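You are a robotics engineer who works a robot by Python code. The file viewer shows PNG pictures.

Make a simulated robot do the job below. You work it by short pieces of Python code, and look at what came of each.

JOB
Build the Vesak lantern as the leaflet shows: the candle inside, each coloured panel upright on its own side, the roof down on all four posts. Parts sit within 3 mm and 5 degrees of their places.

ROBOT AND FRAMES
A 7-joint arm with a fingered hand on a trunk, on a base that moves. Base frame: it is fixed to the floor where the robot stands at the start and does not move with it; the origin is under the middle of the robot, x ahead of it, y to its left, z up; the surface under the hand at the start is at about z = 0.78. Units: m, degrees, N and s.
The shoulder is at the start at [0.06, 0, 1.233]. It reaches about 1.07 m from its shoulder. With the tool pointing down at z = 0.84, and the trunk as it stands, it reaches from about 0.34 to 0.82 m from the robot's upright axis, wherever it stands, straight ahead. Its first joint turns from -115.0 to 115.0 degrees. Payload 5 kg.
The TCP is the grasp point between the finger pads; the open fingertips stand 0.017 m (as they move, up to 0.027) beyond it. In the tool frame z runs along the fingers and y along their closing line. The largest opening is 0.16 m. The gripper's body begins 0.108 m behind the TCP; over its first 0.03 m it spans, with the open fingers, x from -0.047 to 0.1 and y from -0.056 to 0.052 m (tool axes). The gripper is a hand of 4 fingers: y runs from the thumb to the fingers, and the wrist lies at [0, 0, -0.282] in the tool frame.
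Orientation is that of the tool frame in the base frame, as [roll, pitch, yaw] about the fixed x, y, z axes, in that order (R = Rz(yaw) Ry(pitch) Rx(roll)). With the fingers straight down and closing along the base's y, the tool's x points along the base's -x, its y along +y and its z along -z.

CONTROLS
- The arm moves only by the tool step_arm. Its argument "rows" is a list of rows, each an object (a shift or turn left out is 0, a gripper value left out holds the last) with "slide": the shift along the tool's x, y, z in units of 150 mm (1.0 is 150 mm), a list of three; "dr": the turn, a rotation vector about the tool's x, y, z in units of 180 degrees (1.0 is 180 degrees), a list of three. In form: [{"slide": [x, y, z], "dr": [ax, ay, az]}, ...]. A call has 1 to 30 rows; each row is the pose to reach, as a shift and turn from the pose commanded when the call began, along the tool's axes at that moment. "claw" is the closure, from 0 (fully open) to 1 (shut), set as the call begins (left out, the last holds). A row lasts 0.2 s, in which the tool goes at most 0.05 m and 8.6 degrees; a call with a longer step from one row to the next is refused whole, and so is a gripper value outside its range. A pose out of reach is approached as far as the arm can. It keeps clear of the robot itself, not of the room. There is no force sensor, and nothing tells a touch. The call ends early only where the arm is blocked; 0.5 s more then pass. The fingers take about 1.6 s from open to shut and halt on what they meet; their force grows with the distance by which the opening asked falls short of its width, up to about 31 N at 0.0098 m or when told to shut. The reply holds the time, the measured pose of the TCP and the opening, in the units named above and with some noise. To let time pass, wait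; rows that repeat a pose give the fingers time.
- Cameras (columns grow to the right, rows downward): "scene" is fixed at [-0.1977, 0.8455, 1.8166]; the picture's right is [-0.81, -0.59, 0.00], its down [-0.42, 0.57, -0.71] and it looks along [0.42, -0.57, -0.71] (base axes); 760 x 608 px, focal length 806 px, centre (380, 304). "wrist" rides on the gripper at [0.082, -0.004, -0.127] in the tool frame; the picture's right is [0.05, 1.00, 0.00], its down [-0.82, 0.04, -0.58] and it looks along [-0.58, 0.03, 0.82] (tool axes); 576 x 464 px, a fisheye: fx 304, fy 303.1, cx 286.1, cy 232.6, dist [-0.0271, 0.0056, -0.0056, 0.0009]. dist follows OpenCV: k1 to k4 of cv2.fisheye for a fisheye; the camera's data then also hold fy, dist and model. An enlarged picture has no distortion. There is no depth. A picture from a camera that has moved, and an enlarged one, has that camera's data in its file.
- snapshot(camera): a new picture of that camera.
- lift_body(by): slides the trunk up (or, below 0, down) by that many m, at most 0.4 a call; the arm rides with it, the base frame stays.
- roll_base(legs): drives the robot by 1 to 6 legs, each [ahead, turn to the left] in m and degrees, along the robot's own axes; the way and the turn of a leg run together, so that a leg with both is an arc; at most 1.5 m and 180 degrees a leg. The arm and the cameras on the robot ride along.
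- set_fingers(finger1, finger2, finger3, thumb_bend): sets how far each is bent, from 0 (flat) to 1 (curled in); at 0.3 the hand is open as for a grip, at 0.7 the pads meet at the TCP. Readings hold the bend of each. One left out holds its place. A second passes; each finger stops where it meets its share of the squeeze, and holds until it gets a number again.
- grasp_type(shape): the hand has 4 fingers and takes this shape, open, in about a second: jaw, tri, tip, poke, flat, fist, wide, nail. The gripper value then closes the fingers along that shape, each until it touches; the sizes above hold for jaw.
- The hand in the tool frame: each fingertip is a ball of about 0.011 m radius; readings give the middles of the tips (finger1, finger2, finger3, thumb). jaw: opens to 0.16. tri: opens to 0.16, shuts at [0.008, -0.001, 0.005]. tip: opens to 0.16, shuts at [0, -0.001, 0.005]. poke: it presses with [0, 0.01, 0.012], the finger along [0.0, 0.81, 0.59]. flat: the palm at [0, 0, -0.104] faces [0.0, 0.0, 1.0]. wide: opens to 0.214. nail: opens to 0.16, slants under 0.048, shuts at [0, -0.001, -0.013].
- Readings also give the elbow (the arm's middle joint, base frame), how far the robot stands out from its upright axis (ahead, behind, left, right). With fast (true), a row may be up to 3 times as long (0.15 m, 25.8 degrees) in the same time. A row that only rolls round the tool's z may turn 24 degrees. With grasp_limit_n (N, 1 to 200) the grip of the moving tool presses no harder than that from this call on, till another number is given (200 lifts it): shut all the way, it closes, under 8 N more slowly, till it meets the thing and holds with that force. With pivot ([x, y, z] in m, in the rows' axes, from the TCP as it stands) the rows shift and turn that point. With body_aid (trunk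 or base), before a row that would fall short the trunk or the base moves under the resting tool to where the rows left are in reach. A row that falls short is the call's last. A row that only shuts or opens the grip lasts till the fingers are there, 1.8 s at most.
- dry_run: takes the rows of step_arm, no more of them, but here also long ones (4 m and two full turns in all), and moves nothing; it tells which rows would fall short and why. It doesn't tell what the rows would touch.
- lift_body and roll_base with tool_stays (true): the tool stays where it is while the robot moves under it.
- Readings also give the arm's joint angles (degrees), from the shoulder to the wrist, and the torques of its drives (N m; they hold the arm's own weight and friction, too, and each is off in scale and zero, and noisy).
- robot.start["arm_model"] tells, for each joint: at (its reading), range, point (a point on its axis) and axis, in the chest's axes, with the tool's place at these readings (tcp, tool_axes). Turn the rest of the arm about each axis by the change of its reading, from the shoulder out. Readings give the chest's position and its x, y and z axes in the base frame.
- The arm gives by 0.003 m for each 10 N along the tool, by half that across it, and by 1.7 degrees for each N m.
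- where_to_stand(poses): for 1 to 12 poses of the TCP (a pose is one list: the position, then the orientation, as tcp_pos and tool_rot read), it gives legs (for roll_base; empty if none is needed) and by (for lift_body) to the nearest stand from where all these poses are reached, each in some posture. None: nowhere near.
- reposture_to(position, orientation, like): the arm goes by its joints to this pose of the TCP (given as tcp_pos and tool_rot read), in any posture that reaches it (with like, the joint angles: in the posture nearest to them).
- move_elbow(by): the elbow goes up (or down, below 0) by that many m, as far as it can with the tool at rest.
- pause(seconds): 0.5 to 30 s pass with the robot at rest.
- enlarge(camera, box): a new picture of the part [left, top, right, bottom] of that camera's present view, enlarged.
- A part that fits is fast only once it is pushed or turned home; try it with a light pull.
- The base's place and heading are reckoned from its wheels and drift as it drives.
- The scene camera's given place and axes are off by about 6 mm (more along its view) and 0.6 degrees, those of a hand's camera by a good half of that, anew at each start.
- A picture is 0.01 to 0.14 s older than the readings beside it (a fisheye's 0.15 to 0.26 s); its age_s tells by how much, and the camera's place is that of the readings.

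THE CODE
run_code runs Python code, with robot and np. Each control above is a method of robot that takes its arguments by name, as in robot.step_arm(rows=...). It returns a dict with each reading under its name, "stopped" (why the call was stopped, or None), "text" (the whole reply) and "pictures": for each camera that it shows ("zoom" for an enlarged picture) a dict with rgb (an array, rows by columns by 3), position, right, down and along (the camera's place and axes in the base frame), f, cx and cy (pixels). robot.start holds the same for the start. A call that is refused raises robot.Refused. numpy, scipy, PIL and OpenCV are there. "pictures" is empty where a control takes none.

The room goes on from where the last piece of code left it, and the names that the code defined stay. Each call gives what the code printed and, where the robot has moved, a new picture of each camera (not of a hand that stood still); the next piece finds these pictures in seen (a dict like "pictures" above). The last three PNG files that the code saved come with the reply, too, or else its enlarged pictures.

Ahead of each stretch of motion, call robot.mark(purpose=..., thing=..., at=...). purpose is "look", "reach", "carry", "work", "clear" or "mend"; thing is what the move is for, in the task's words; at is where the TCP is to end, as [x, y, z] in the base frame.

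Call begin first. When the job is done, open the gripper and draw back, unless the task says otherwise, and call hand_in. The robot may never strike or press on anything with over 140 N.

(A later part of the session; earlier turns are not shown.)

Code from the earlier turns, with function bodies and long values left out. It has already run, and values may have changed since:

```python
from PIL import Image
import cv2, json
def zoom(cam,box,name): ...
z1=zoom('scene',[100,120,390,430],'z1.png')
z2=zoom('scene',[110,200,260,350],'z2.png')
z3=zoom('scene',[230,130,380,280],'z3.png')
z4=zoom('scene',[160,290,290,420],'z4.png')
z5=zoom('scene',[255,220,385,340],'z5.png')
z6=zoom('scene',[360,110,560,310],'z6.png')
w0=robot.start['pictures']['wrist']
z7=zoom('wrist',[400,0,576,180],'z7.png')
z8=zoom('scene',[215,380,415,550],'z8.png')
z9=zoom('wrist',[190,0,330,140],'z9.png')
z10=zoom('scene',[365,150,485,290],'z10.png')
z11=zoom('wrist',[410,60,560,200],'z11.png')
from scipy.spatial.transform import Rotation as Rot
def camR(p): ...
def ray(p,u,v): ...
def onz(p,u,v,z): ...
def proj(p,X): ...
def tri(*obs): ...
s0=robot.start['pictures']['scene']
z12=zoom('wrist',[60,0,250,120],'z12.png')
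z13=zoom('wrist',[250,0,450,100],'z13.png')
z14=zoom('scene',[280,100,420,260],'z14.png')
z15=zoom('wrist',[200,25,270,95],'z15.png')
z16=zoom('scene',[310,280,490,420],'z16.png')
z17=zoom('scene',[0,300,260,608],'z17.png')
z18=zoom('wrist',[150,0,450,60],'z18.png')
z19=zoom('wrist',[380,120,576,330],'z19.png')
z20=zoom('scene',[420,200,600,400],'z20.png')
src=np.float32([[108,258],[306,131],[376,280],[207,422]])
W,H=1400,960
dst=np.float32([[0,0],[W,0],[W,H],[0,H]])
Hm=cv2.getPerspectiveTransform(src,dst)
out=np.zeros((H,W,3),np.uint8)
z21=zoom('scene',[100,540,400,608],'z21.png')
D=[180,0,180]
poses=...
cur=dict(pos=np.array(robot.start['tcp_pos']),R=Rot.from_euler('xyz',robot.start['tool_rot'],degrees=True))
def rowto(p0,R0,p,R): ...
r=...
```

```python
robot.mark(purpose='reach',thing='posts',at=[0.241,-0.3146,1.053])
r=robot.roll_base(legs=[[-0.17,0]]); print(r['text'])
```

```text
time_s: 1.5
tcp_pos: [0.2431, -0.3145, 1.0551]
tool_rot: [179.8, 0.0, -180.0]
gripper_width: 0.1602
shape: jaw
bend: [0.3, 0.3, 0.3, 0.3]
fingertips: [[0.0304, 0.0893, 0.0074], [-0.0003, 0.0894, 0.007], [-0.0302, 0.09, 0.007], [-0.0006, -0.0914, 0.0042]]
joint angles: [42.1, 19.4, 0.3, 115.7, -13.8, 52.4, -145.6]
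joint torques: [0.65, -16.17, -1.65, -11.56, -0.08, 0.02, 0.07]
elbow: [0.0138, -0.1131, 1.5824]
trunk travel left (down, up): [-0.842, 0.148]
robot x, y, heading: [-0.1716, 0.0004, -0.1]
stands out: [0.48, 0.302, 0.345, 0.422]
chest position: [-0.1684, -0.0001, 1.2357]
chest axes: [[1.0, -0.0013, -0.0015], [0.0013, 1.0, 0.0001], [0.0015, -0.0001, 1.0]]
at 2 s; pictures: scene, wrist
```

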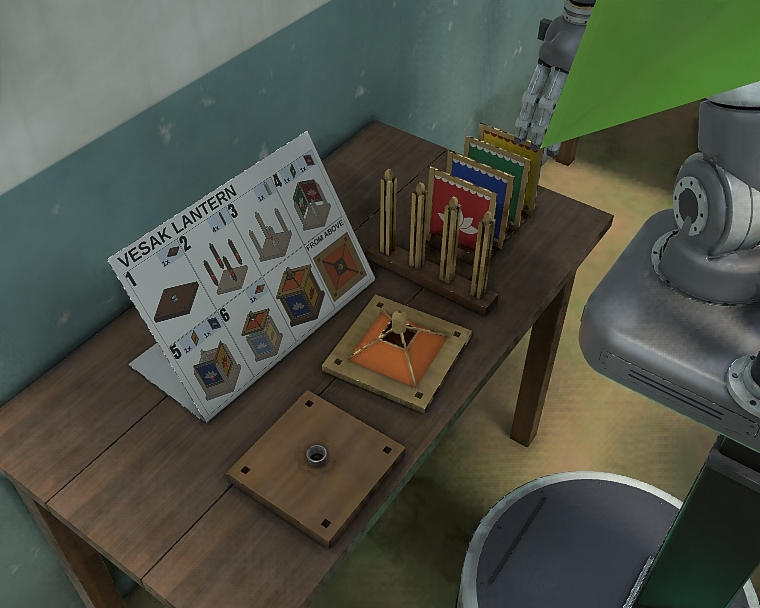

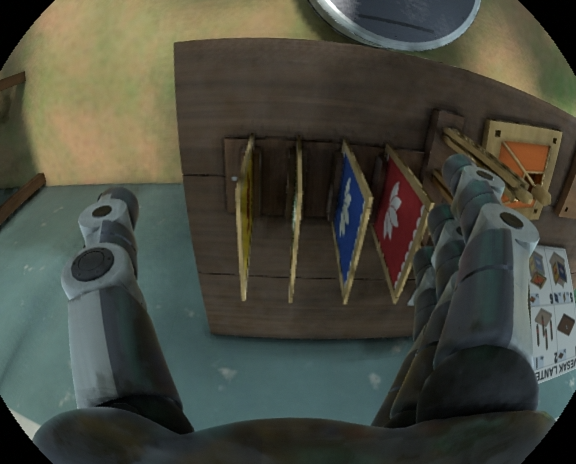

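```python
def zm(cam,box,name=None):
    p=robot.enlarge(camera=cam,box=[float(b) for b in box])['pictures']['zoom']
    if name: Image.fromarray(p['rgb']).save(name)
    return p
s1=seen['scene']; w1=seen['wrist']
print({k:v for k,v in w1.items() if k!='rgb'})
a1=zm('scene',[360,160,530,320],'a1.png')
a2=zm('wrist',[400,90,576,250],'a2.png')
a3=zm('wrist',[215,120,435,320],'a3.png')
```

```text
{'position': array([ 0.1628, -0.319 ,  1.1824]), 'right': array([-0.0497,  0.9988,  0.0014]), 'down': array([0.8151, 0.0398, 0.5779]), 'along': array([ 0.5771,  0.03  , -0.8161]), 'f': 304.0, 'cx': 286.1, 'cy': 232.6, 'fy': 303.1, 'dist': array([-0.0271,  0.0056, -0.0056,  0.0009]), 'model': 'fisheye', 'age_s': 0.187}
at 2 s; pictures: a1.png, a2.png, a3.png
```

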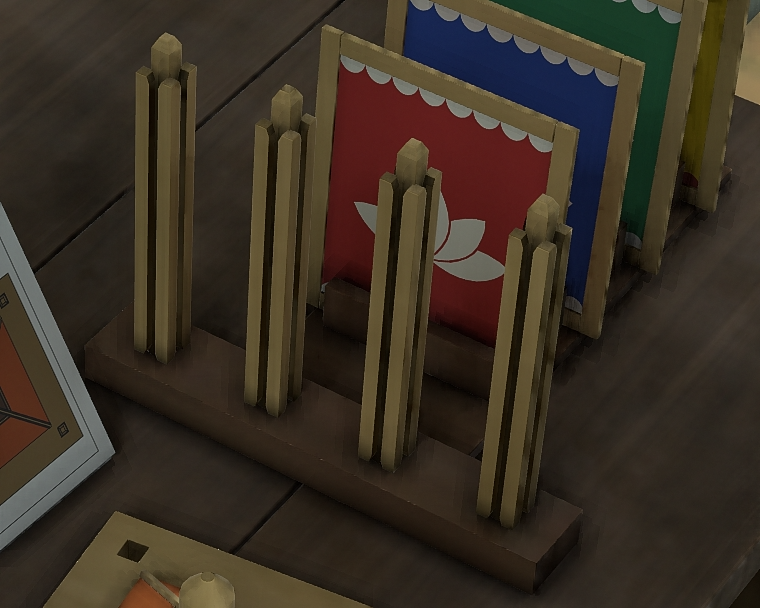

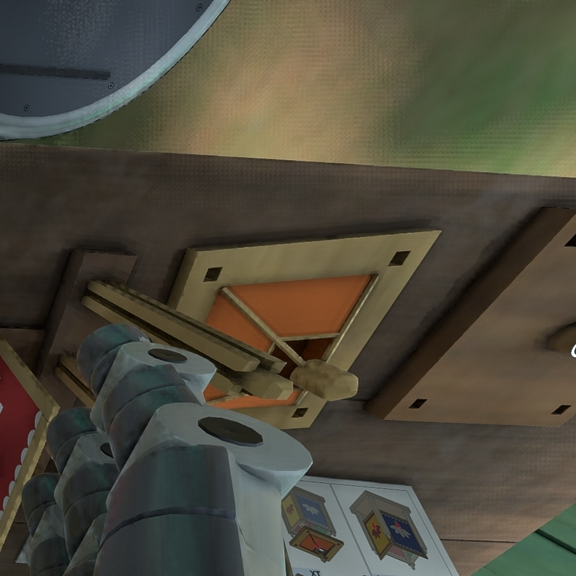

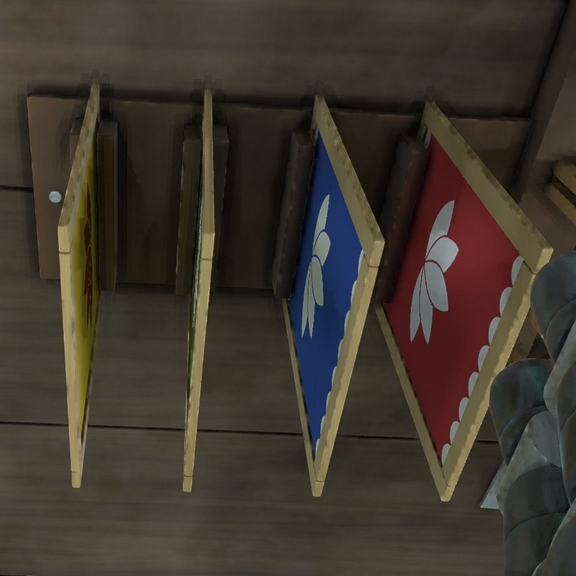

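```python
for n,o in dict(yn=((z18,169,197),(a3,63,227)),gn=((z18,304,207),(a3,208,221)),bn=((z18,462,217),(a3,379,239)),rn=((z11,228,65),(a3,546,248)),
   yf=((z18,186,543),(a3,77,486)),gf=((z18,276,547),(a3,187,490)),bf=((z18,381,552),(a3,317,495)),
   rh1=((z7,318,312),(a2,212,274)),rh2=((z7,503,286),(a2,398,258)),rh3=((z11,477,318),(a2,300,412)),bh=((z7,486,463),(a2,418,404)),p4=((z7,576,183),(a2,292,388))).items():
    print(n,*tri(*o))
P=[];Rr=[];T=[]
for i in range(12):
    r=robot.snapshot(camera='wrist'); p=r['pictures']['wrist']
    P.append(p['position']);Rr.append(Rot.from_matrix(camR(p)))
    T.append(r.get('tcp_pos'))
print(r['text'])
P=np.array(P);Rm=Rot.concatenate(Rr).mean()
print(P.mean(0),P.std(0),np.degrees(np.array([(x*Rm.inv()).as_rotvec() for x in Rr]).std(0)),T[:3])
```

```text
yn [ 0.2793 -0.3533  0.9611] [0.0005, 0.0005]
gn [ 0.2776 -0.3016  0.9547] [0.0001, 0.0001]
bn [ 0.2785 -0.2406  0.9612] [0.0001, 0.0001]
rn [ 0.2786 -0.1803  0.9625] [0.0004, 0.0004]
yf [ 0.4174 -0.3535  0.9571] [0.0007, 0.0007]
gf [ 0.4169 -0.3009  0.9577] [0.0001, 0.0001]
bf [ 0.4161 -0.2389  0.9591] [0.0007, 0.0007]
rh1 [0.2314 0.0122 0.7988] [0.0011, 0.0011]
rh2 [0.2103 0.1513 0.8069] [0.001, 0.001]
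rh3 [0.3558 0.1726 0.806 ] [0.0013, 0.0013]
bh [0.3353 0.2667 0.8178] [0.0011, 0.0011]
p4 [ 0.2454 -0.0893  0.9963] [0.0006, 0.0006]
taken
[ 0.1628 -0.319   1.1824] [0. 0. 0.] [0. 0. 0.] [None, None, None]
at 2 s; pictures: none, as the robot has not moved
```

```python
from scipy.spatial.transform import Slerp
def RY(yaw=0.):  # tool down, turned by yaw about base z from the start orientation
    return Rot.from_euler('z',yaw,degrees=True)*Rot.from_euler('xyz',[180,0,180],degrees=True)
cmd=dict(pos=np.array([0.2431,-0.3145,1.0548]),R=Rot.from_euler('xyz',[179.85,0.05,-180],degrees=True))
LOG=[]
def plan(wps,vmax=0.042,acc=0.014,blend=0.04,vend=None,wmax=7.5):
    pts=[cmd['pos']]+[np.array(w[0],float) for w in wps]
    Rs=[cmd['R']]
    for w in wps: Rs.append(w[1] if len(w)>1 and w[1] is not None else Rs[-1])
    n=len(pts); L=[np.linalg.norm(pts[i+1]-pts[i]) for i in range(n-1)]
    sl=Slerp(np.arange(n),Rot.concatenate(Rs))
    lin=lambda t:(lambda i:pts[i]+(pts[i+1]-pts[i])*(t-i))(min(int(t),n-2))
    ts=np.linspace(0,n-1,400*(n-1)+1); X=np.array([lin(t) for t in ts])
    bl=blend if isinstance(blend,(list,tuple)) else [blend]*(n-2)
    for i in range(1,n-1):
        if bl[i-1]<=0: continue
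        a=min(bl[i-1]/max(L[i-1],1e-6),0.5); b=min(bl[i-1]/max(L[i],1e-6),0.5)
        A,B=lin(i-a),lin(i+b); m=np.where((ts>=i-a)&(ts<=i+b))[0]
        for j in m:
            u=0.5*(ts[j]-(i-a))/a if ts[j]<=i else 0.5+0.5*(ts[j]-i)/b
            X[j]=(1-u)**2*A+2*u*(1-u)*pts[i]+u*u*B
    Q=sl(ts); da=np.degrees((Q[:-1].inv()*Q[1:]).magnitude())
    ds=np.maximum(np.linalg.norm(np.diff(X,axis=0),axis=1),da*vmax/wmax)+1e-12
    S=np.r_[0,np.cumsum(ds)]
    v=np.minimum(vmax,np.minimum(np.sqrt(2*acc*(S+1e-5)),np.sqrt(2*acc*(S[-1]-S+1e-5))))
    if vend is not None: # (speed, over the last distance)
        v=np.minimum(v,np.sqrt(vend[0]**2+2*acc*np.maximum(S[-1]-vend[1]-S,0)))
    Tm=np.r_[0,np.cumsum(ds/(0.5*(v[1:]+v[:-1])))]
    N=max(1,int(np.ceil(Tm[-1]))); tq=np.linspace(0,Tm[-1],N+1)[1:]
    tt=np.interp(tq,Tm,ts)
    return [(np.array([np.interp(t,ts,X[:,k]) for k in range(3)]),sl(min(t,n-1))) for t in tt]
def rows_of(path): return [rowto(cmd['pos'],cmd['R'],p,R) for p,R in path]
def show(r):
    print('t',r['time_s'],'tcp',r['tcp_pos'],r['tool_rot'],'w',r['gripper_width'],'stop',r['stopped'],'| cmd',cmd['pos'],'q',r['joint angles'])
def run(path,claw=None,**kw):
    global last
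    while path:
        part,path=path[:30],path[30:]
        a=dict(rows=rows_of(part),**kw)
        if claw is not None: a['claw']=claw
        r=robot.step_arm(**a); last=r
        if r['stopped']:
            print('STOPPED',r['text'])
            cmd['pos']=np.array(r['tcp_pos']);cmd['R']=Rot.from_euler('xyz',r['tool_rot'],degrees=True)
            return r
        cmd['pos'],cmd['R']=part[-1]
    LOG.append((cmd['pos'].copy(),cmd['R'],r)); show(r)
    return r
def go(wps,claw=None,grasp_limit_n=None,**kw):
    k={} if grasp_limit_n is None else dict(grasp_limit_n=grasp_limit_n)
    return run(plan(wps,**kw),claw,**k)
def grip(claw,n=1,**k): return run([(cmd['pos'],cmd['R'])]*n,claw,**k)
robot.mark(purpose='reach',thing='first post',at=[0.25,-0.092,1.045])
r=robot.grasp_type(shape='tip'); print(r['fingertips'],r['bend'])
r=go([([0.25,-0.092,1.045],RY(0))],claw=0.68)
print(r['text'])
```

```text
[[0.03, 0.1244, -0.0135], [-0.0003, 0.0894, 0.007], [-0.0298, 0.1231, -0.0141], [0.0, -0.0932, 0.0037]] [0.02, 0.3, 0.02, 0.25]
t 5.4 tcp [0.2494, -0.0928, 1.0447] [179.8, 0.0, 179.9] w 0.0509 stop None | cmd [ 0.25  -0.092  1.045] q [22.8, 8.7, 8.9, 133.4, -13.5, 44.1, -113.9]
time_s: 5.4
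tcp_pos: [0.2494, -0.0928, 1.0447]
tool_rot: [179.8, 0.0, 179.9]
gripper_width: 0.0509
shape: tip
bend: [0.01, 0.57, 0.01, 0.57]
fingertips: [[0.0299, 0.1253, -0.0152], [0.0, 0.0359, 0.0057], [-0.03, 0.1256, -0.0142], [-0.0004, -0.038, 0.0039]]
joint angles: [22.8, 8.7, 8.9, 133.4, -13.5, 44.1, -113.9]
joint torques: [-0.33, -11.03, -0.07, -10.86, -0.09, -0.05, 0.12]
elbow: [-0.0162, -0.0327, 1.611]
joints allow a turn about the tool's z of: [360.0, -60.0]
trunk travel left (down, up): [-0.842, 0.148]
robot x, y, heading: [-0.1715, 0.0004, -0.1]
stands out: [0.479, 0.302, 0.345, 0.345]
chest position: [-0.1685, 0.0003, 1.2362]
chest axes: [[1.0, -0.0013, -0.0001], [0.0013, 1.0, 0.0], [0.0001, 0.0, 1.0]]
at 5 s; pictures: scene, wrist
```

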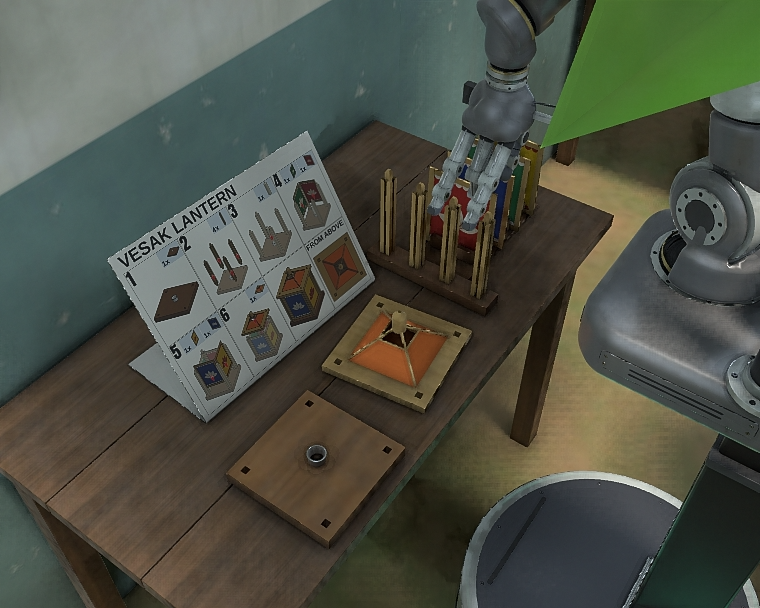

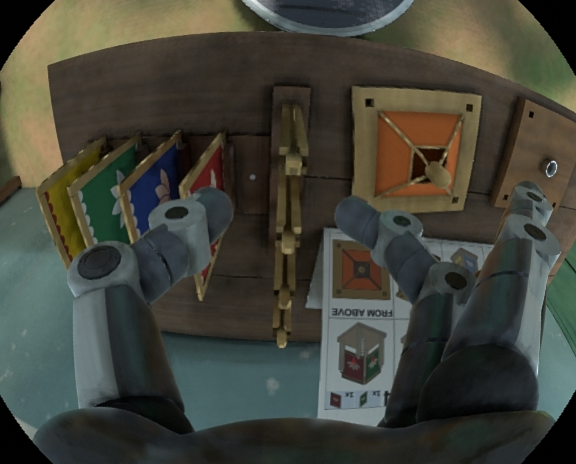

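```python
s2=seen['scene']; w2=seen['wrist']
b1=zm('wrist',[245,80,340,185],'b1.png')
b2=zm('wrist',[340,75,490,225],'b2.png')
b3=zm('wrist',[225,140,355,355],'b3.png')
b4=zm('wrist',[485,90,576,240])
b5=zm('wrist',[30,125,240,305])
b6=zm('scene',[400,70,560,260])
```

```text
at 5 s; pictures: b1.png, b2.png, b3.png
```

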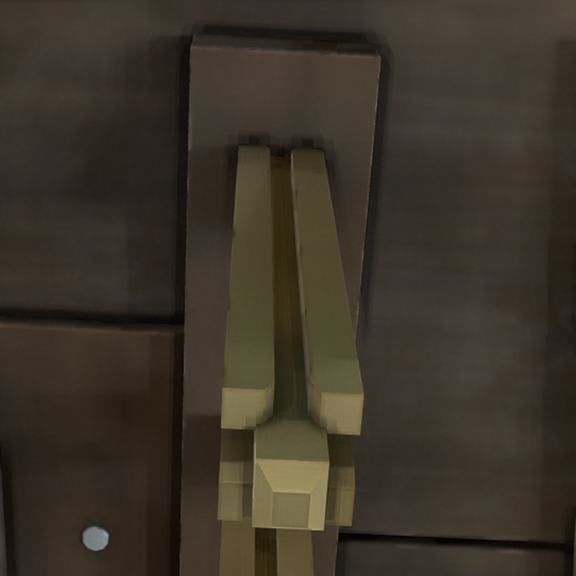

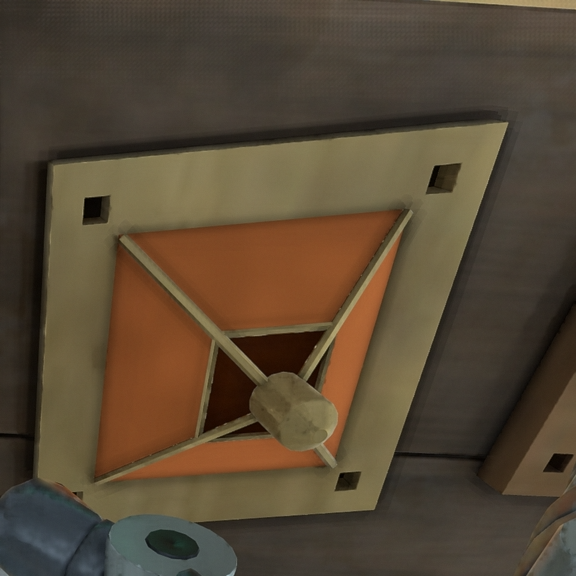

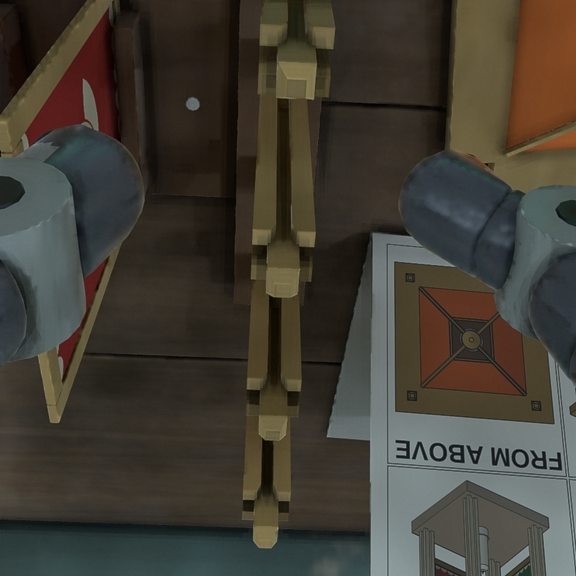

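```python
for n,p in dict(b4=b4,b5=b5,b6=b6).items(): Image.fromarray(p['rgb']).save(n+'.png')
```

```text
at 5 s; pictures: b4.png, b5.png, b6.png
```

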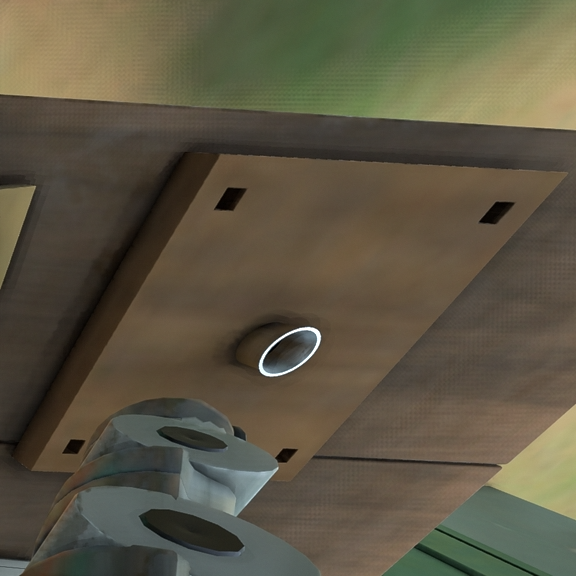

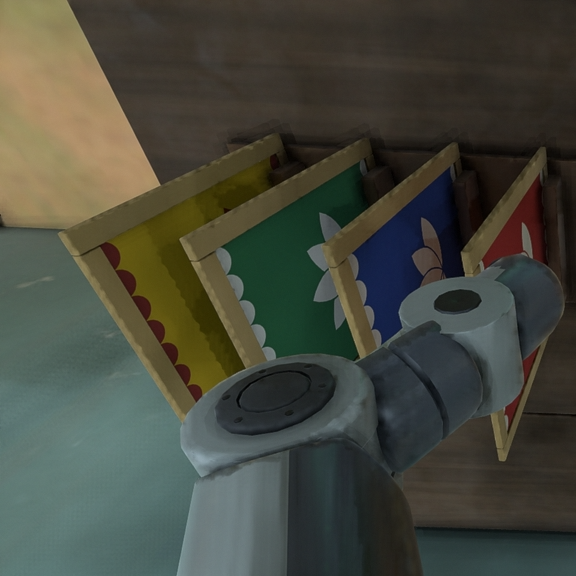

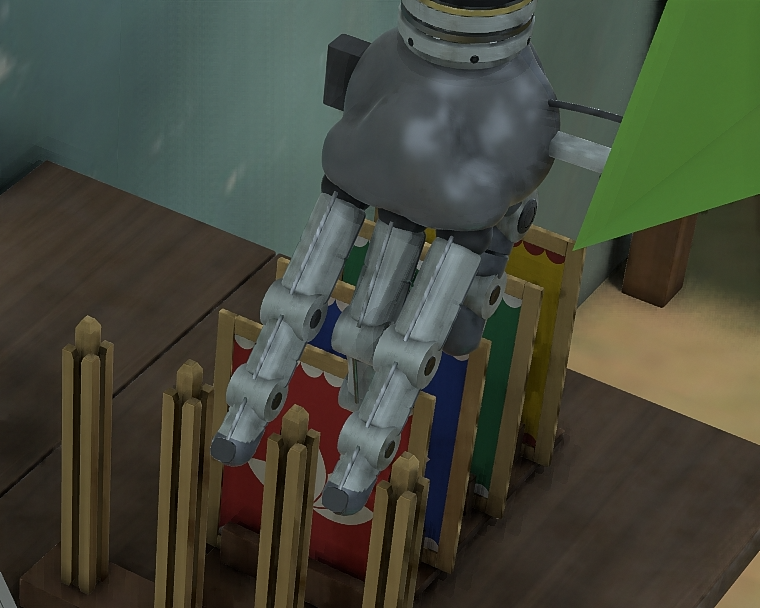

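```python
from scipy.optimize import least_squares
GRP={}
def tag(g,*ps):
    for p in ps: p['g']=g
tag('S',s0,s1,s2,z1,z2,z3,z4,z5,z6,z8,z10,z14,z16,z17,z20,z21,a1,b6)
tag('W0',w0,z7,z9,z11,z12,z13,z15,z18,z19); tag('W1',w1,a2,a3); tag('W2',w2,b1,b2,b3,b4,b5)
OBS=dict(
 A=[(z8,352,36),(b4,33,471)],B=[(z8,703,240),(b4,219,154)],C=[(z8,429,572),(b4,568,172)],Dd=[(z8,63,332),(b4,290,481)],
 hA=[(z8,360,84),(b4,74,447),(b2,558,463),(a2,418,404),(z7,486,463)],hB=[(z8,638,250),(b4,231,199)],hC=[(z8,419,512),(b4,497,212)],hD=[(z8,131,322),(b4,286,456),(a2,561,409)],
 cup=[(z8,385.5,262),(b4,290,351.5)],
 rB=[(z16,685,222),(b2,50,163),(a2,189,248)],rC=[(z16,484,551),(b2,508,122),(a2,442,230)],rD=[(z16,50,367),(b2,376,509)],
 rhA=[(z16,294,113),(z11,260,337)],rhB=[(z16,620,237),(b2,96,210),(a2,212,274)],rhC=[(z16,459,495),(b2,444,178),(a2,398,258)],rhD=[(z16,118,353),(b2,348,481),(a2,300,412),(z11,477,318)],
 p4=[(a1,545,197),(b1,291,510)],p3=[(a1,414,141),(b3,285,290)],p2=[(a1,287,88),(b3,274,434)],p1=[(a1,166,36),(b3,265,543)],
 yn=[(z18,169,197),(a3,63,227),(b5,62,234)],gn=[(z18,304,207),(a3,208,221),(b5,183,240)],bn=[(z18,462,217),(a3,379,239),(b5,326,244),(a1,640,61)],rn=[(z11,230,65),(a3,547,248),(b5,464,251),(a1,575,127)],
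 yf=[(z18,186,543),(a3,77,486)],gf=[(z18,276,547),(a3,187,490)],bf=[(z18,381,552),(a3,317,495)],rf=[(a3,446,499),(b5,502,460),(b3,55,421),(a1,326,26)])
CAL={'S':np.zeros(6),'M':np.zeros(6)}
def corr(p,cal=None):
    cal=CAL if cal is None else cal
    q=dict(p); R=camR(p); o=np.array(p['position'],float)
    U,_,Vt=np.linalg.svd(R); R=U@Vt
    g=p['g']; m=cal['S'] if g=='S' else cal['M']
    o=o+R@m[:3]; R=R@Rot.from_rotvec(m[3:]).as_matrix()
    if g!='S' and g in cal:
        o=o+cal[g][:3]; R=Rot.from_rotvec(cal[g][3:]).as_matrix()@R
    q['position']=o; q['right'],q['down'],q['along']=R.T
    return q
def ba(OBS,extra=None,sig=1.5):
    names=list(OBS); gs=['S','M']+sorted({o[0]['g'] for v in OBS.values() for o in v}-{'S'})
    x0=np.r_[np.concatenate([CAL.get(g,np.zeros(6)) for g in gs]),np.concatenate([tri(*[(corr(p),u,v) for p,u,v in OBS[n]])[0] for n in names])]
    sg={g:np.r_[[0.0005]*3,[np.radians(0.1)]*3] for g in gs}
    sg['S']=np.r_[0.006,0.006,0.012,[np.radians(0.6)]*3]; sg['M']=np.r_[0.003,0.003,0.004,[np.radians(0.35)]*3]
    if 'W0' in sg: sg['W0']=np.r_[0.003,0.002,0.001,[np.radians(0.2)]*3]
    def un(x): return {g:x[6*i:6*i+6] for i,g in enumerate(gs)},{n:x[6*len(gs)+3*i:6*len(gs)+3*i+3] for i,n in enumerate(names)}
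    def f(x):
        cal,X=un(x); out=[cal[g]/sg[g] for g in gs]; cc={}
        for n in names:
            for p,u,v in OBS[n]:
                if id(p) not in cc: cc[id(p)]=corr(p,cal)
                out.append((proj(cc[id(p)],X[n])[0]-[u,v])/sig)
        if extra: out.append(extra(cal,X))
        return np.concatenate(out)
    s=least_squares(f,x0,x_scale=0.001,loss='soft_l1',f_scale=2)
    cal,X=un(s.x); return cal,X,s
def ex(cal,X):
    o=[]
    for grp in (['A','B','C','Dd','hA','hB','hC','hD'],['rB','rC','rD','rhA','rhB','rhC','rhD'],['p1','p2','p3','p4']):
        z=np.array([X[n][2] for n in grp]); o.append((z-z.mean())/0.0003)
    for grp in (['hA','hB','hC','hD'],['rhA','rhB','rhC','rhD']):
        Q=np.array([X[n] for n in grp]); c=Q.mean(0); d=np.linalg.norm(Q-c,axis=1); o.append((d-d.mean())/0.0003)
        e=np.linalg.norm(Q-np.roll(Q,1,0),axis=1); o.append((e-e.mean())/0.0003)
    return np.concatenate(o)
cal,X,s=ba(OBS,ex); CAL.update(cal)
print('cost',s.cost,len(s.fun))
for g in cal: print(g,cal[g][:3]*1000,np.degrees(cal[g][3:]))
for n in X: print(n,X[n],[np.round(proj(corr(p),X[n])[0]-[u,v],1).tolist() for p,u,v in OBS[n]])
```

```text
cost 34.43769738862241 213
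S [ 5.46    2.0961 -9.1371] [-0.5962  0.3677 -0.2002]
M [0.0451 1.2042 1.536 ] [-0.0511 -0.2111 -0.6091]
W0 [-0.3472  1.9567 -1.1761] [-0.1439 -0.0261 -0.1958]
W1 [-0.3934 -0.0468  0.347 ] [-0.0014  0.0423  0.092 ]
W2 [ 0.4572 -0.0596 -0.0749] [ 0.0004 -0.0419 -0.0186]
A [0.3555 0.2595 0.8019] [[-0.5, 0.3], [-0.8, -1.0]]
B [0.1663 0.2558 0.8017] [[0.2, -0.5], [0.6, 0.3]]
C [0.164  0.4442 0.8019] [[1.0, 1.4], [-0.6, 1.2]]
Dd [0.3531 0.4481 0.8017] [[0.1, -0.7], [1.0, 0.3]]
hA [0.3357 0.2781 0.8018] [[-0.8, 0.0], [-0.0, -0.5], [0.4, -0.4], [-0.4, -0.8], [-0.0, -0.1]]
hB [0.1856 0.2762 0.8018] [[0.0, -0.4], [-0.5, -0.3]]
hC [0.1836 0.4263 0.8017] [[0.2, 0.2], [0.6, 0.7]]
hD [0.3337 0.4282 0.8018] [[0.1, -0.4], [-0.4, -0.3], [0.4, 0.5]]
cup [0.2595 0.3522 0.8189] [[0.2, 0.1], [0.0, 0.3]]
rB [ 0.2127 -0.0163  0.794 ] [[0.9, -1.5], [-0.1, 0.2], [5.5, 1.4]]
rC [0.1861 0.1733 0.7942] [[-0.4, -0.5], [0.7, -0.1], [-1.1, -1.2]]
rD [0.3734 0.2    0.7943] [[-0.2, 1.3], [-1.4, -0.1]]
rhA [0.3784 0.0293 0.7942] [[0.1, 0.5], [-0.1, 0.2]]
rhB [0.2297 0.0079 0.7942] [[-0.8, 0.2], [0.2, -0.4], [-0.7, -1.0]]
rhC [0.2084 0.1566 0.7941] [[0.3, -0.6], [-0.2, 0.0], [0.2, -0.8]]
rhD [0.3569 0.1779 0.7942] [[-0.5, -0.2], [0.3, -0.2], [-0.3, 0.3], [-0.4, 0.1]]
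p4 [ 0.248  -0.0895  0.992 ] [[-1.3, -0.3], [-0.1, -0.4]]
p3 [ 0.3133 -0.0885  0.992 ] [[-0.7, 0.7], [-0.5, -0.3]]
p2 [ 0.3792 -0.088   0.9919] [[0.5, -0.0], [0.2, 0.5]]
p1 [ 0.4453 -0.0879  0.9918] [[0.6, -0.4], [0.4, 0.6]]
yn [ 0.2813 -0.3542  0.96  ] [[0.7, -0.1], [-0.6, -1.3], [0.0, 1.9]]
gn [ 0.2802 -0.3029  0.9573] [[-0.4, -1.4], [-0.9, 6.3], [1.8, -2.5]]
bn [ 0.2803 -0.2409  0.9583] [[0.2, 0.6], [0.3, -0.6], [-0.8, 2.4], [1.3, 1.5]]
rn [ 0.2799 -0.1795  0.9584] [[-0.6, 0.3], [1.1, -1.0], [-0.4, 2.4], [1.1, 0.5]]
yf [ 0.4186 -0.3531  0.9579] [[1.7, -0.1], [-1.3, 0.1]]
gf [ 0.4181 -0.301   0.9577] [[0.3, 0.0], [-0.2, -0.0]]
bf [ 0.4172 -0.2392  0.958 ] [[-0.6, -0.1], [0.4, 0.1]]
rf [ 0.4162 -0.1778  0.9579] [[0.5, 0.3], [0.0, -0.8], [-0.4, -0.8], [-0.9, -0.9]]
at 5 s; pictures: none, as the robot has not moved
```

```python
def draw(p,segs,name=None,img=None,col=(0,255,0),sc=1,gain=1.5):
    q=corr(p)
    if img is None: img=np.clip(p['rgb'].astype(float)*gain,0,255).astype(np.uint8); img=cv2.resize(img,None,fx=sc,fy=sc,interpolation=cv2.INTER_CUBIC)
    for a,b in segs:
        uv=proj(q,np.linspace(a,b,6))*sc
        cv2.polylines(img,[np.round((uv-0.5)*16).astype(np.int32)],False,col,1,cv2.LINE_AA,4)
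    if name: Image.fromarray(img).save(name)
    return img
def toolpose(p):  # tool pose of the readings that go with a wrist picture
    return p['tool']
def sphere_segs(p,c,r):
    o=corr(p)['position']; d=c-o; L=np.linalg.norm(d); d/=L
    e1=np.cross(d,[0,1,0.1]); e1/=np.linalg.norm(e1); e2=np.cross(d,e1)
    cc=c-d*r*r/L; rr=r*np.sqrt(1-r*r/L/L); t=np.linspace(0,2*np.pi,25)
    Q=[cc+rr*(np.cos(a)*e1+np.sin(a)*e2) for a in t]; return list(zip(Q[:-1],Q[1:]))
Tp=np.array(last['tcp_pos']);TR=Rot.from_euler('xyz',last['tool_rot'],degrees=True)
print('cam in tool',TR.inv().apply(w2['position']-Tp),TR.inv().as_matrix()@camR(w2))
b7=zm('wrist',[185,130,395,290]); tag('W2',b7)
sg=[]
for i in (1,3): sg+=sphere_segs(b7,Tp+TR.apply(last['fingertips'][i]),0.011)
draw(b7,sg,'o1.png',sc=2)
def sq(c,h,z,yaw=0):
    R=Rot.from_euler('z',yaw,degrees=True); Q=[np.r_[c[:2],z]+R.apply([sx*h,sy*h,0]) for sx,sy in((1,1),(-1,1),(-1,-1),(1,-1))]
    return list(zip(Q,Q[1:]+Q[:1]))
c=X['p4']
sg=sq(c,0.0025,0.992)+sq(c,0.005,0.987)+sq(c,0.01,0.972)+sq(c,0.01,0.802)
draw(b1,sg,'o2.png',sc=2)
b8=zm('scene',[450,200,530,315]); tag('S',b8)
draw(b8,sg,'o3.png',sc=2)
```

```text
cam in tool [ 0.0825 -0.0044 -0.1273] [[ 0.0524 -0.8152 -0.5768]
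 [ 0.9987  0.0446  0.0277]
 [ 0.0031 -0.5774  0.8165]]
at 5 s; pictures: o1.png, o2.png, o3.png
```

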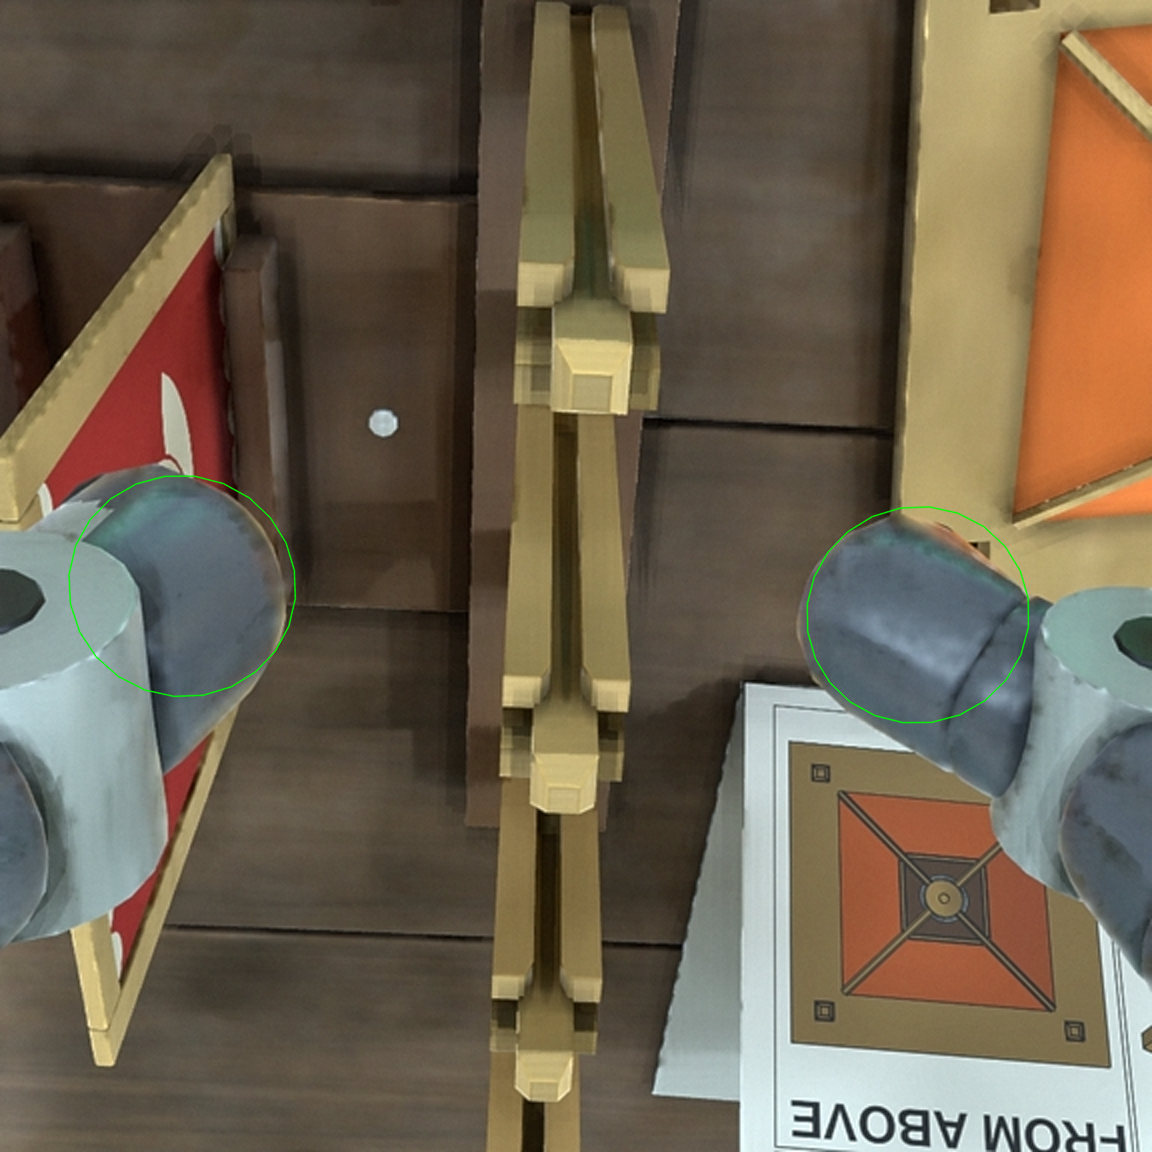

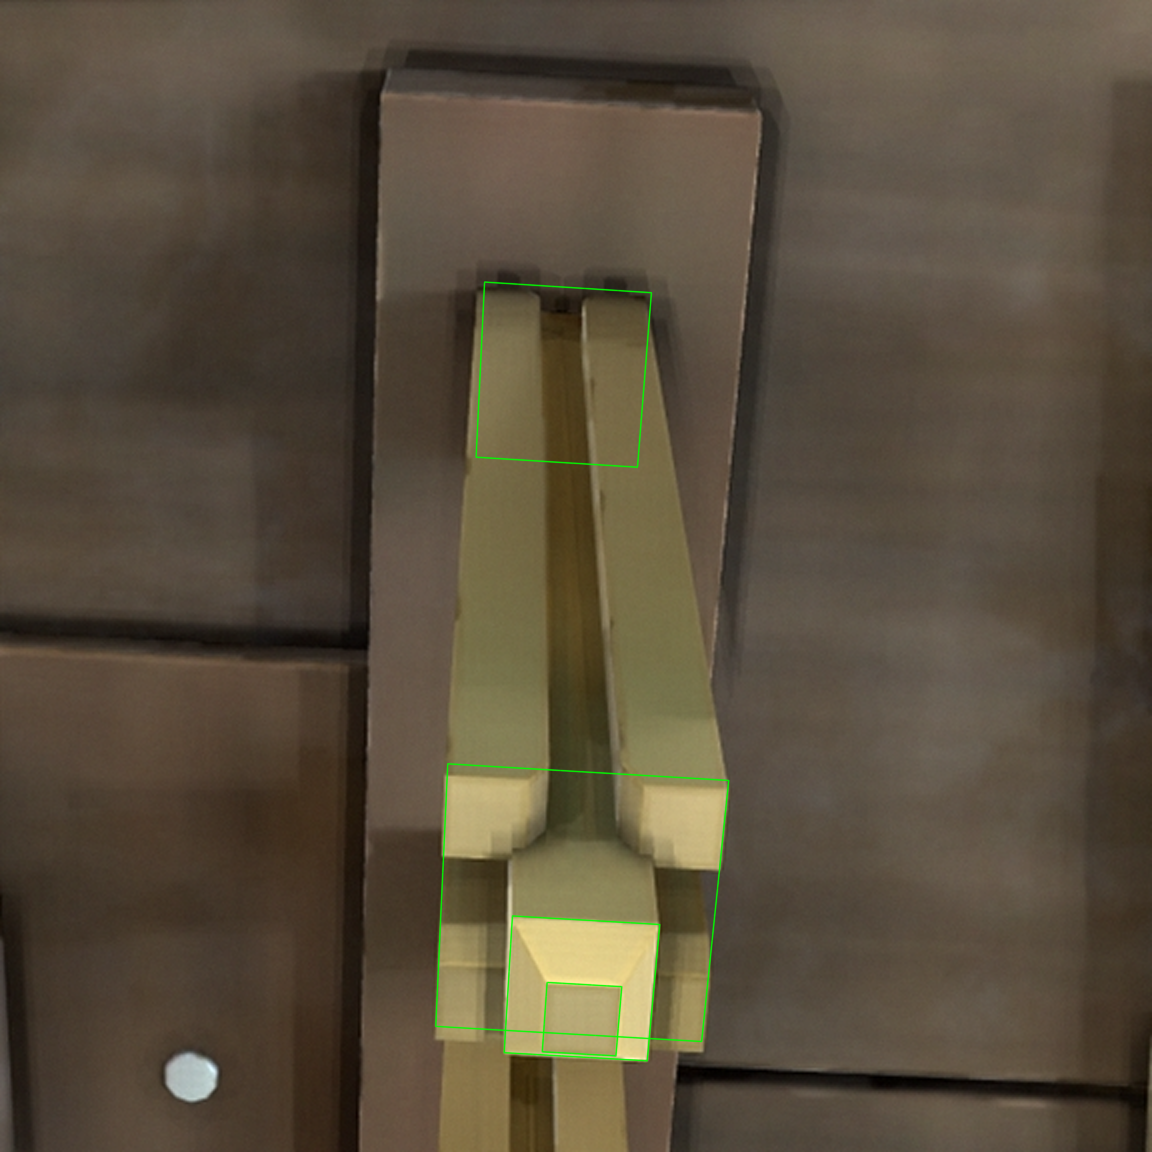

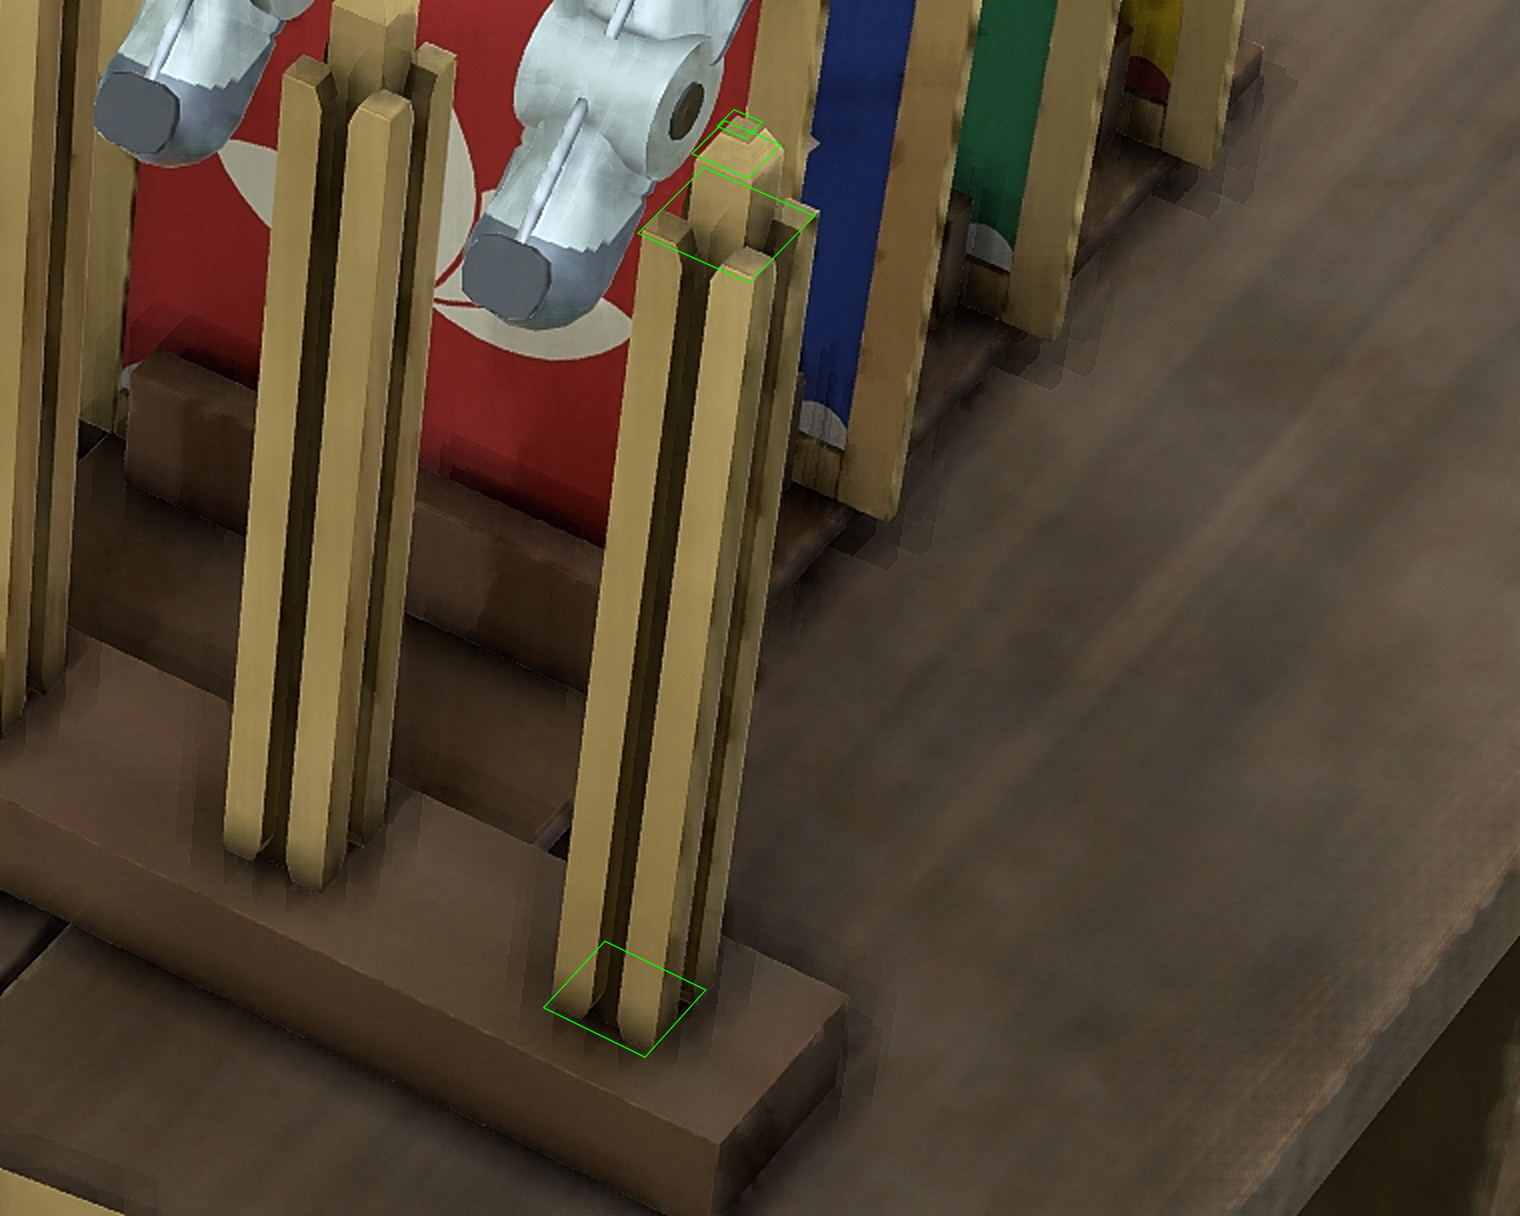

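```python
def ex2(cal,X): return np.r_[ex(cal,X),(cal['M'][0]-0.00115)/0.0002]
cal,X,s=ba(OBS,ex2); CAL.update(cal)
for n in ['hA','hB','hC','hD','cup','p4','p3','p2','p1']: print(n,X[n])
def ontoolx(p,u,v,x,Tp,TR):
    o,d=ray(corr(p),u,v); o=TR.inv().apply(o-Tp); d=TR.inv().apply(d); return o+d*(x-o[0])/d[0]
for uv in [(177,213),(100,263),(401,220),(456,281)]: print(uv,ontoolx(w2,*uv,0.012,Tp,TR))
g=np.array([X['p4'][0]+0.0003,X['p4'][1]+0.0015,0.95])
robot.mark(purpose='reach',thing='first post',at=g.tolist())
r=go([([g[0],g[1],1.0],RY(0.5)),(g,)],claw=0.72,blend=0.02)
c1=zm('wrist',[200,110,380,290],'c1.png')
print(r['fingertips'])
```

```text
hA [0.3356 0.2791 0.802 ]
hB [0.1855 0.2772 0.802 ]
hC [0.1835 0.4272 0.8019]
hD [0.3336 0.4292 0.8019]
cup [0.2594 0.3532 0.819 ]
p4 [ 0.2479 -0.0884  0.9921]
p3 [ 0.3132 -0.0874  0.9921]
p2 [ 0.379  -0.0869  0.992 ]
p1 [ 0.4451 -0.0868  0.992 ]
(177, 213) [ 0.012  -0.0478 -0.0203]
(100, 263) [ 0.012  -0.0684 -0.0563]
(401, 220) [ 0.012   0.052  -0.0156]
(456, 281) [ 0.012   0.0633 -0.0557]
t 7.1 tcp [0.2464, -0.0871, 0.9504] [-180.0, 0.0, -179.6] w 0.0445 stop None | cmd [ 0.2482 -0.0869  0.95  ] q [20.3, 22.1, 7.1, 135.7, -13.5, 26.1, -104.4]
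[[0.0299, 0.1253, -0.0152], [0.0002, 0.0329, 0.0067], [-0.03, 0.1256, -0.0142], [-0.0012, -0.0347, 0.0039]]
at 7 s; pictures: scene, wrist, c1.png
```

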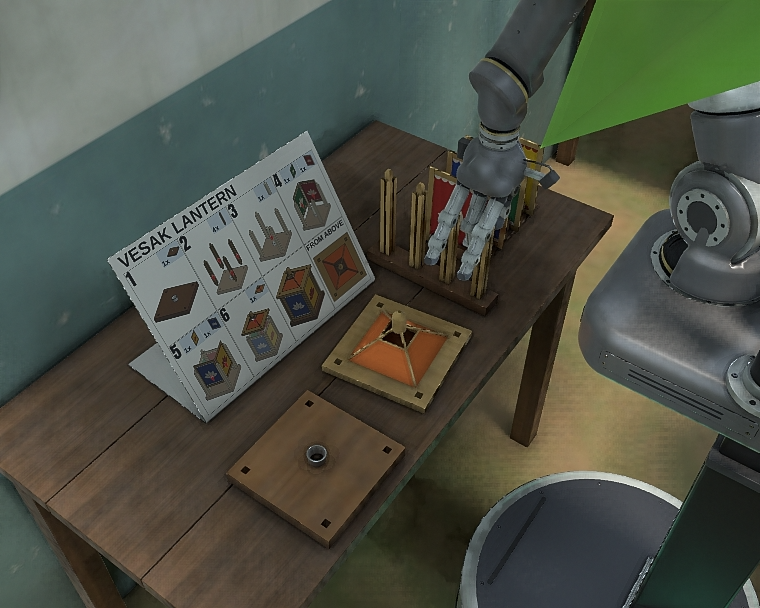

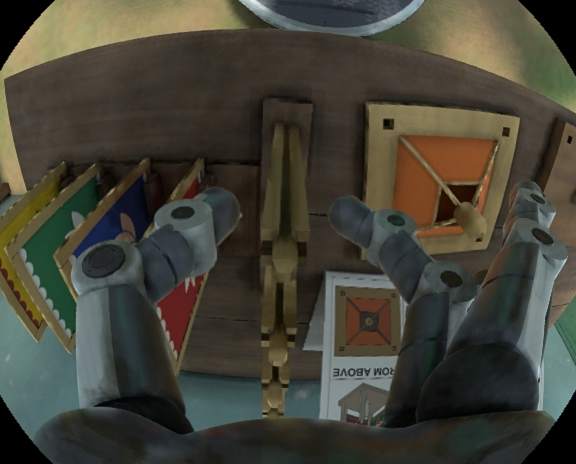

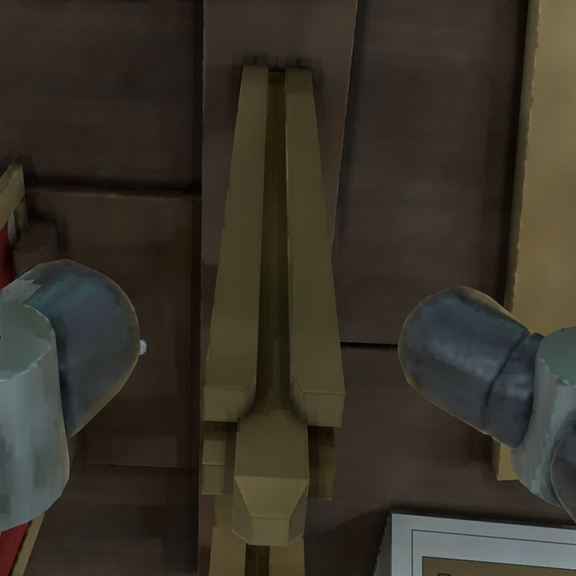

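```python
def post_segs(c,R=None):
    R=Rot.identity() if R is None else R
    S=sq(np.zeros(3),0.01,0)+sq(np.zeros(3),0.01,0.170)+sq(np.zeros(3),0.005,0.183)+sq(np.zeros(3),0.0025,0.188)+sq(np.zeros(3),0.005,-0.013)+sq(np.zeros(3),0.0025,-0.018)
    S+=[(np.array([a*0.01,b*0.01,0]),np.array([a*0.01,b*0.01,0.17])) for a in(-1,1) for b in(-1,1)]
    return [(c+R.apply(a),c+R.apply(b)) for a,b in S]
tag('W3',c1); w3=seen['wrist']; tag('W3',w3)
c2=zm('wrist',[355,90,535,270]); tag('W3',c2)
Tp=np.array(last['tcp_pos']);TR=Rot.from_euler('xyz',last['tool_rot'],degrees=True)
sg=post_segs(np.r_[X['p4'][:2],0.804])
for i in (1,3): sg+=sphere_segs(c1,Tp+TR.apply(last['fingertips'][i]),0.011)
draw(c1,sg,'o1.png',sc=2)
print([proj(corr(c2),X[n]) for n in ('rhB','rhC','rhD','rB','rC')])
draw(c2,sum([sq(X[n],0.006,X[n][2],8.2) for n in ('rhA','rhB','rhC','rhD')],[]),'o2.png',sc=2)
```

```text
[array([[ 73.7117, 223.1287]]), array([[399.8704, 198.0013]]), array([[287.0391, 455.5199]]), array([[ 31.9783, 180.8147]]), array([[466.7246, 147.4101]])]
at 7 s; pictures: o1.png, o2.png
```

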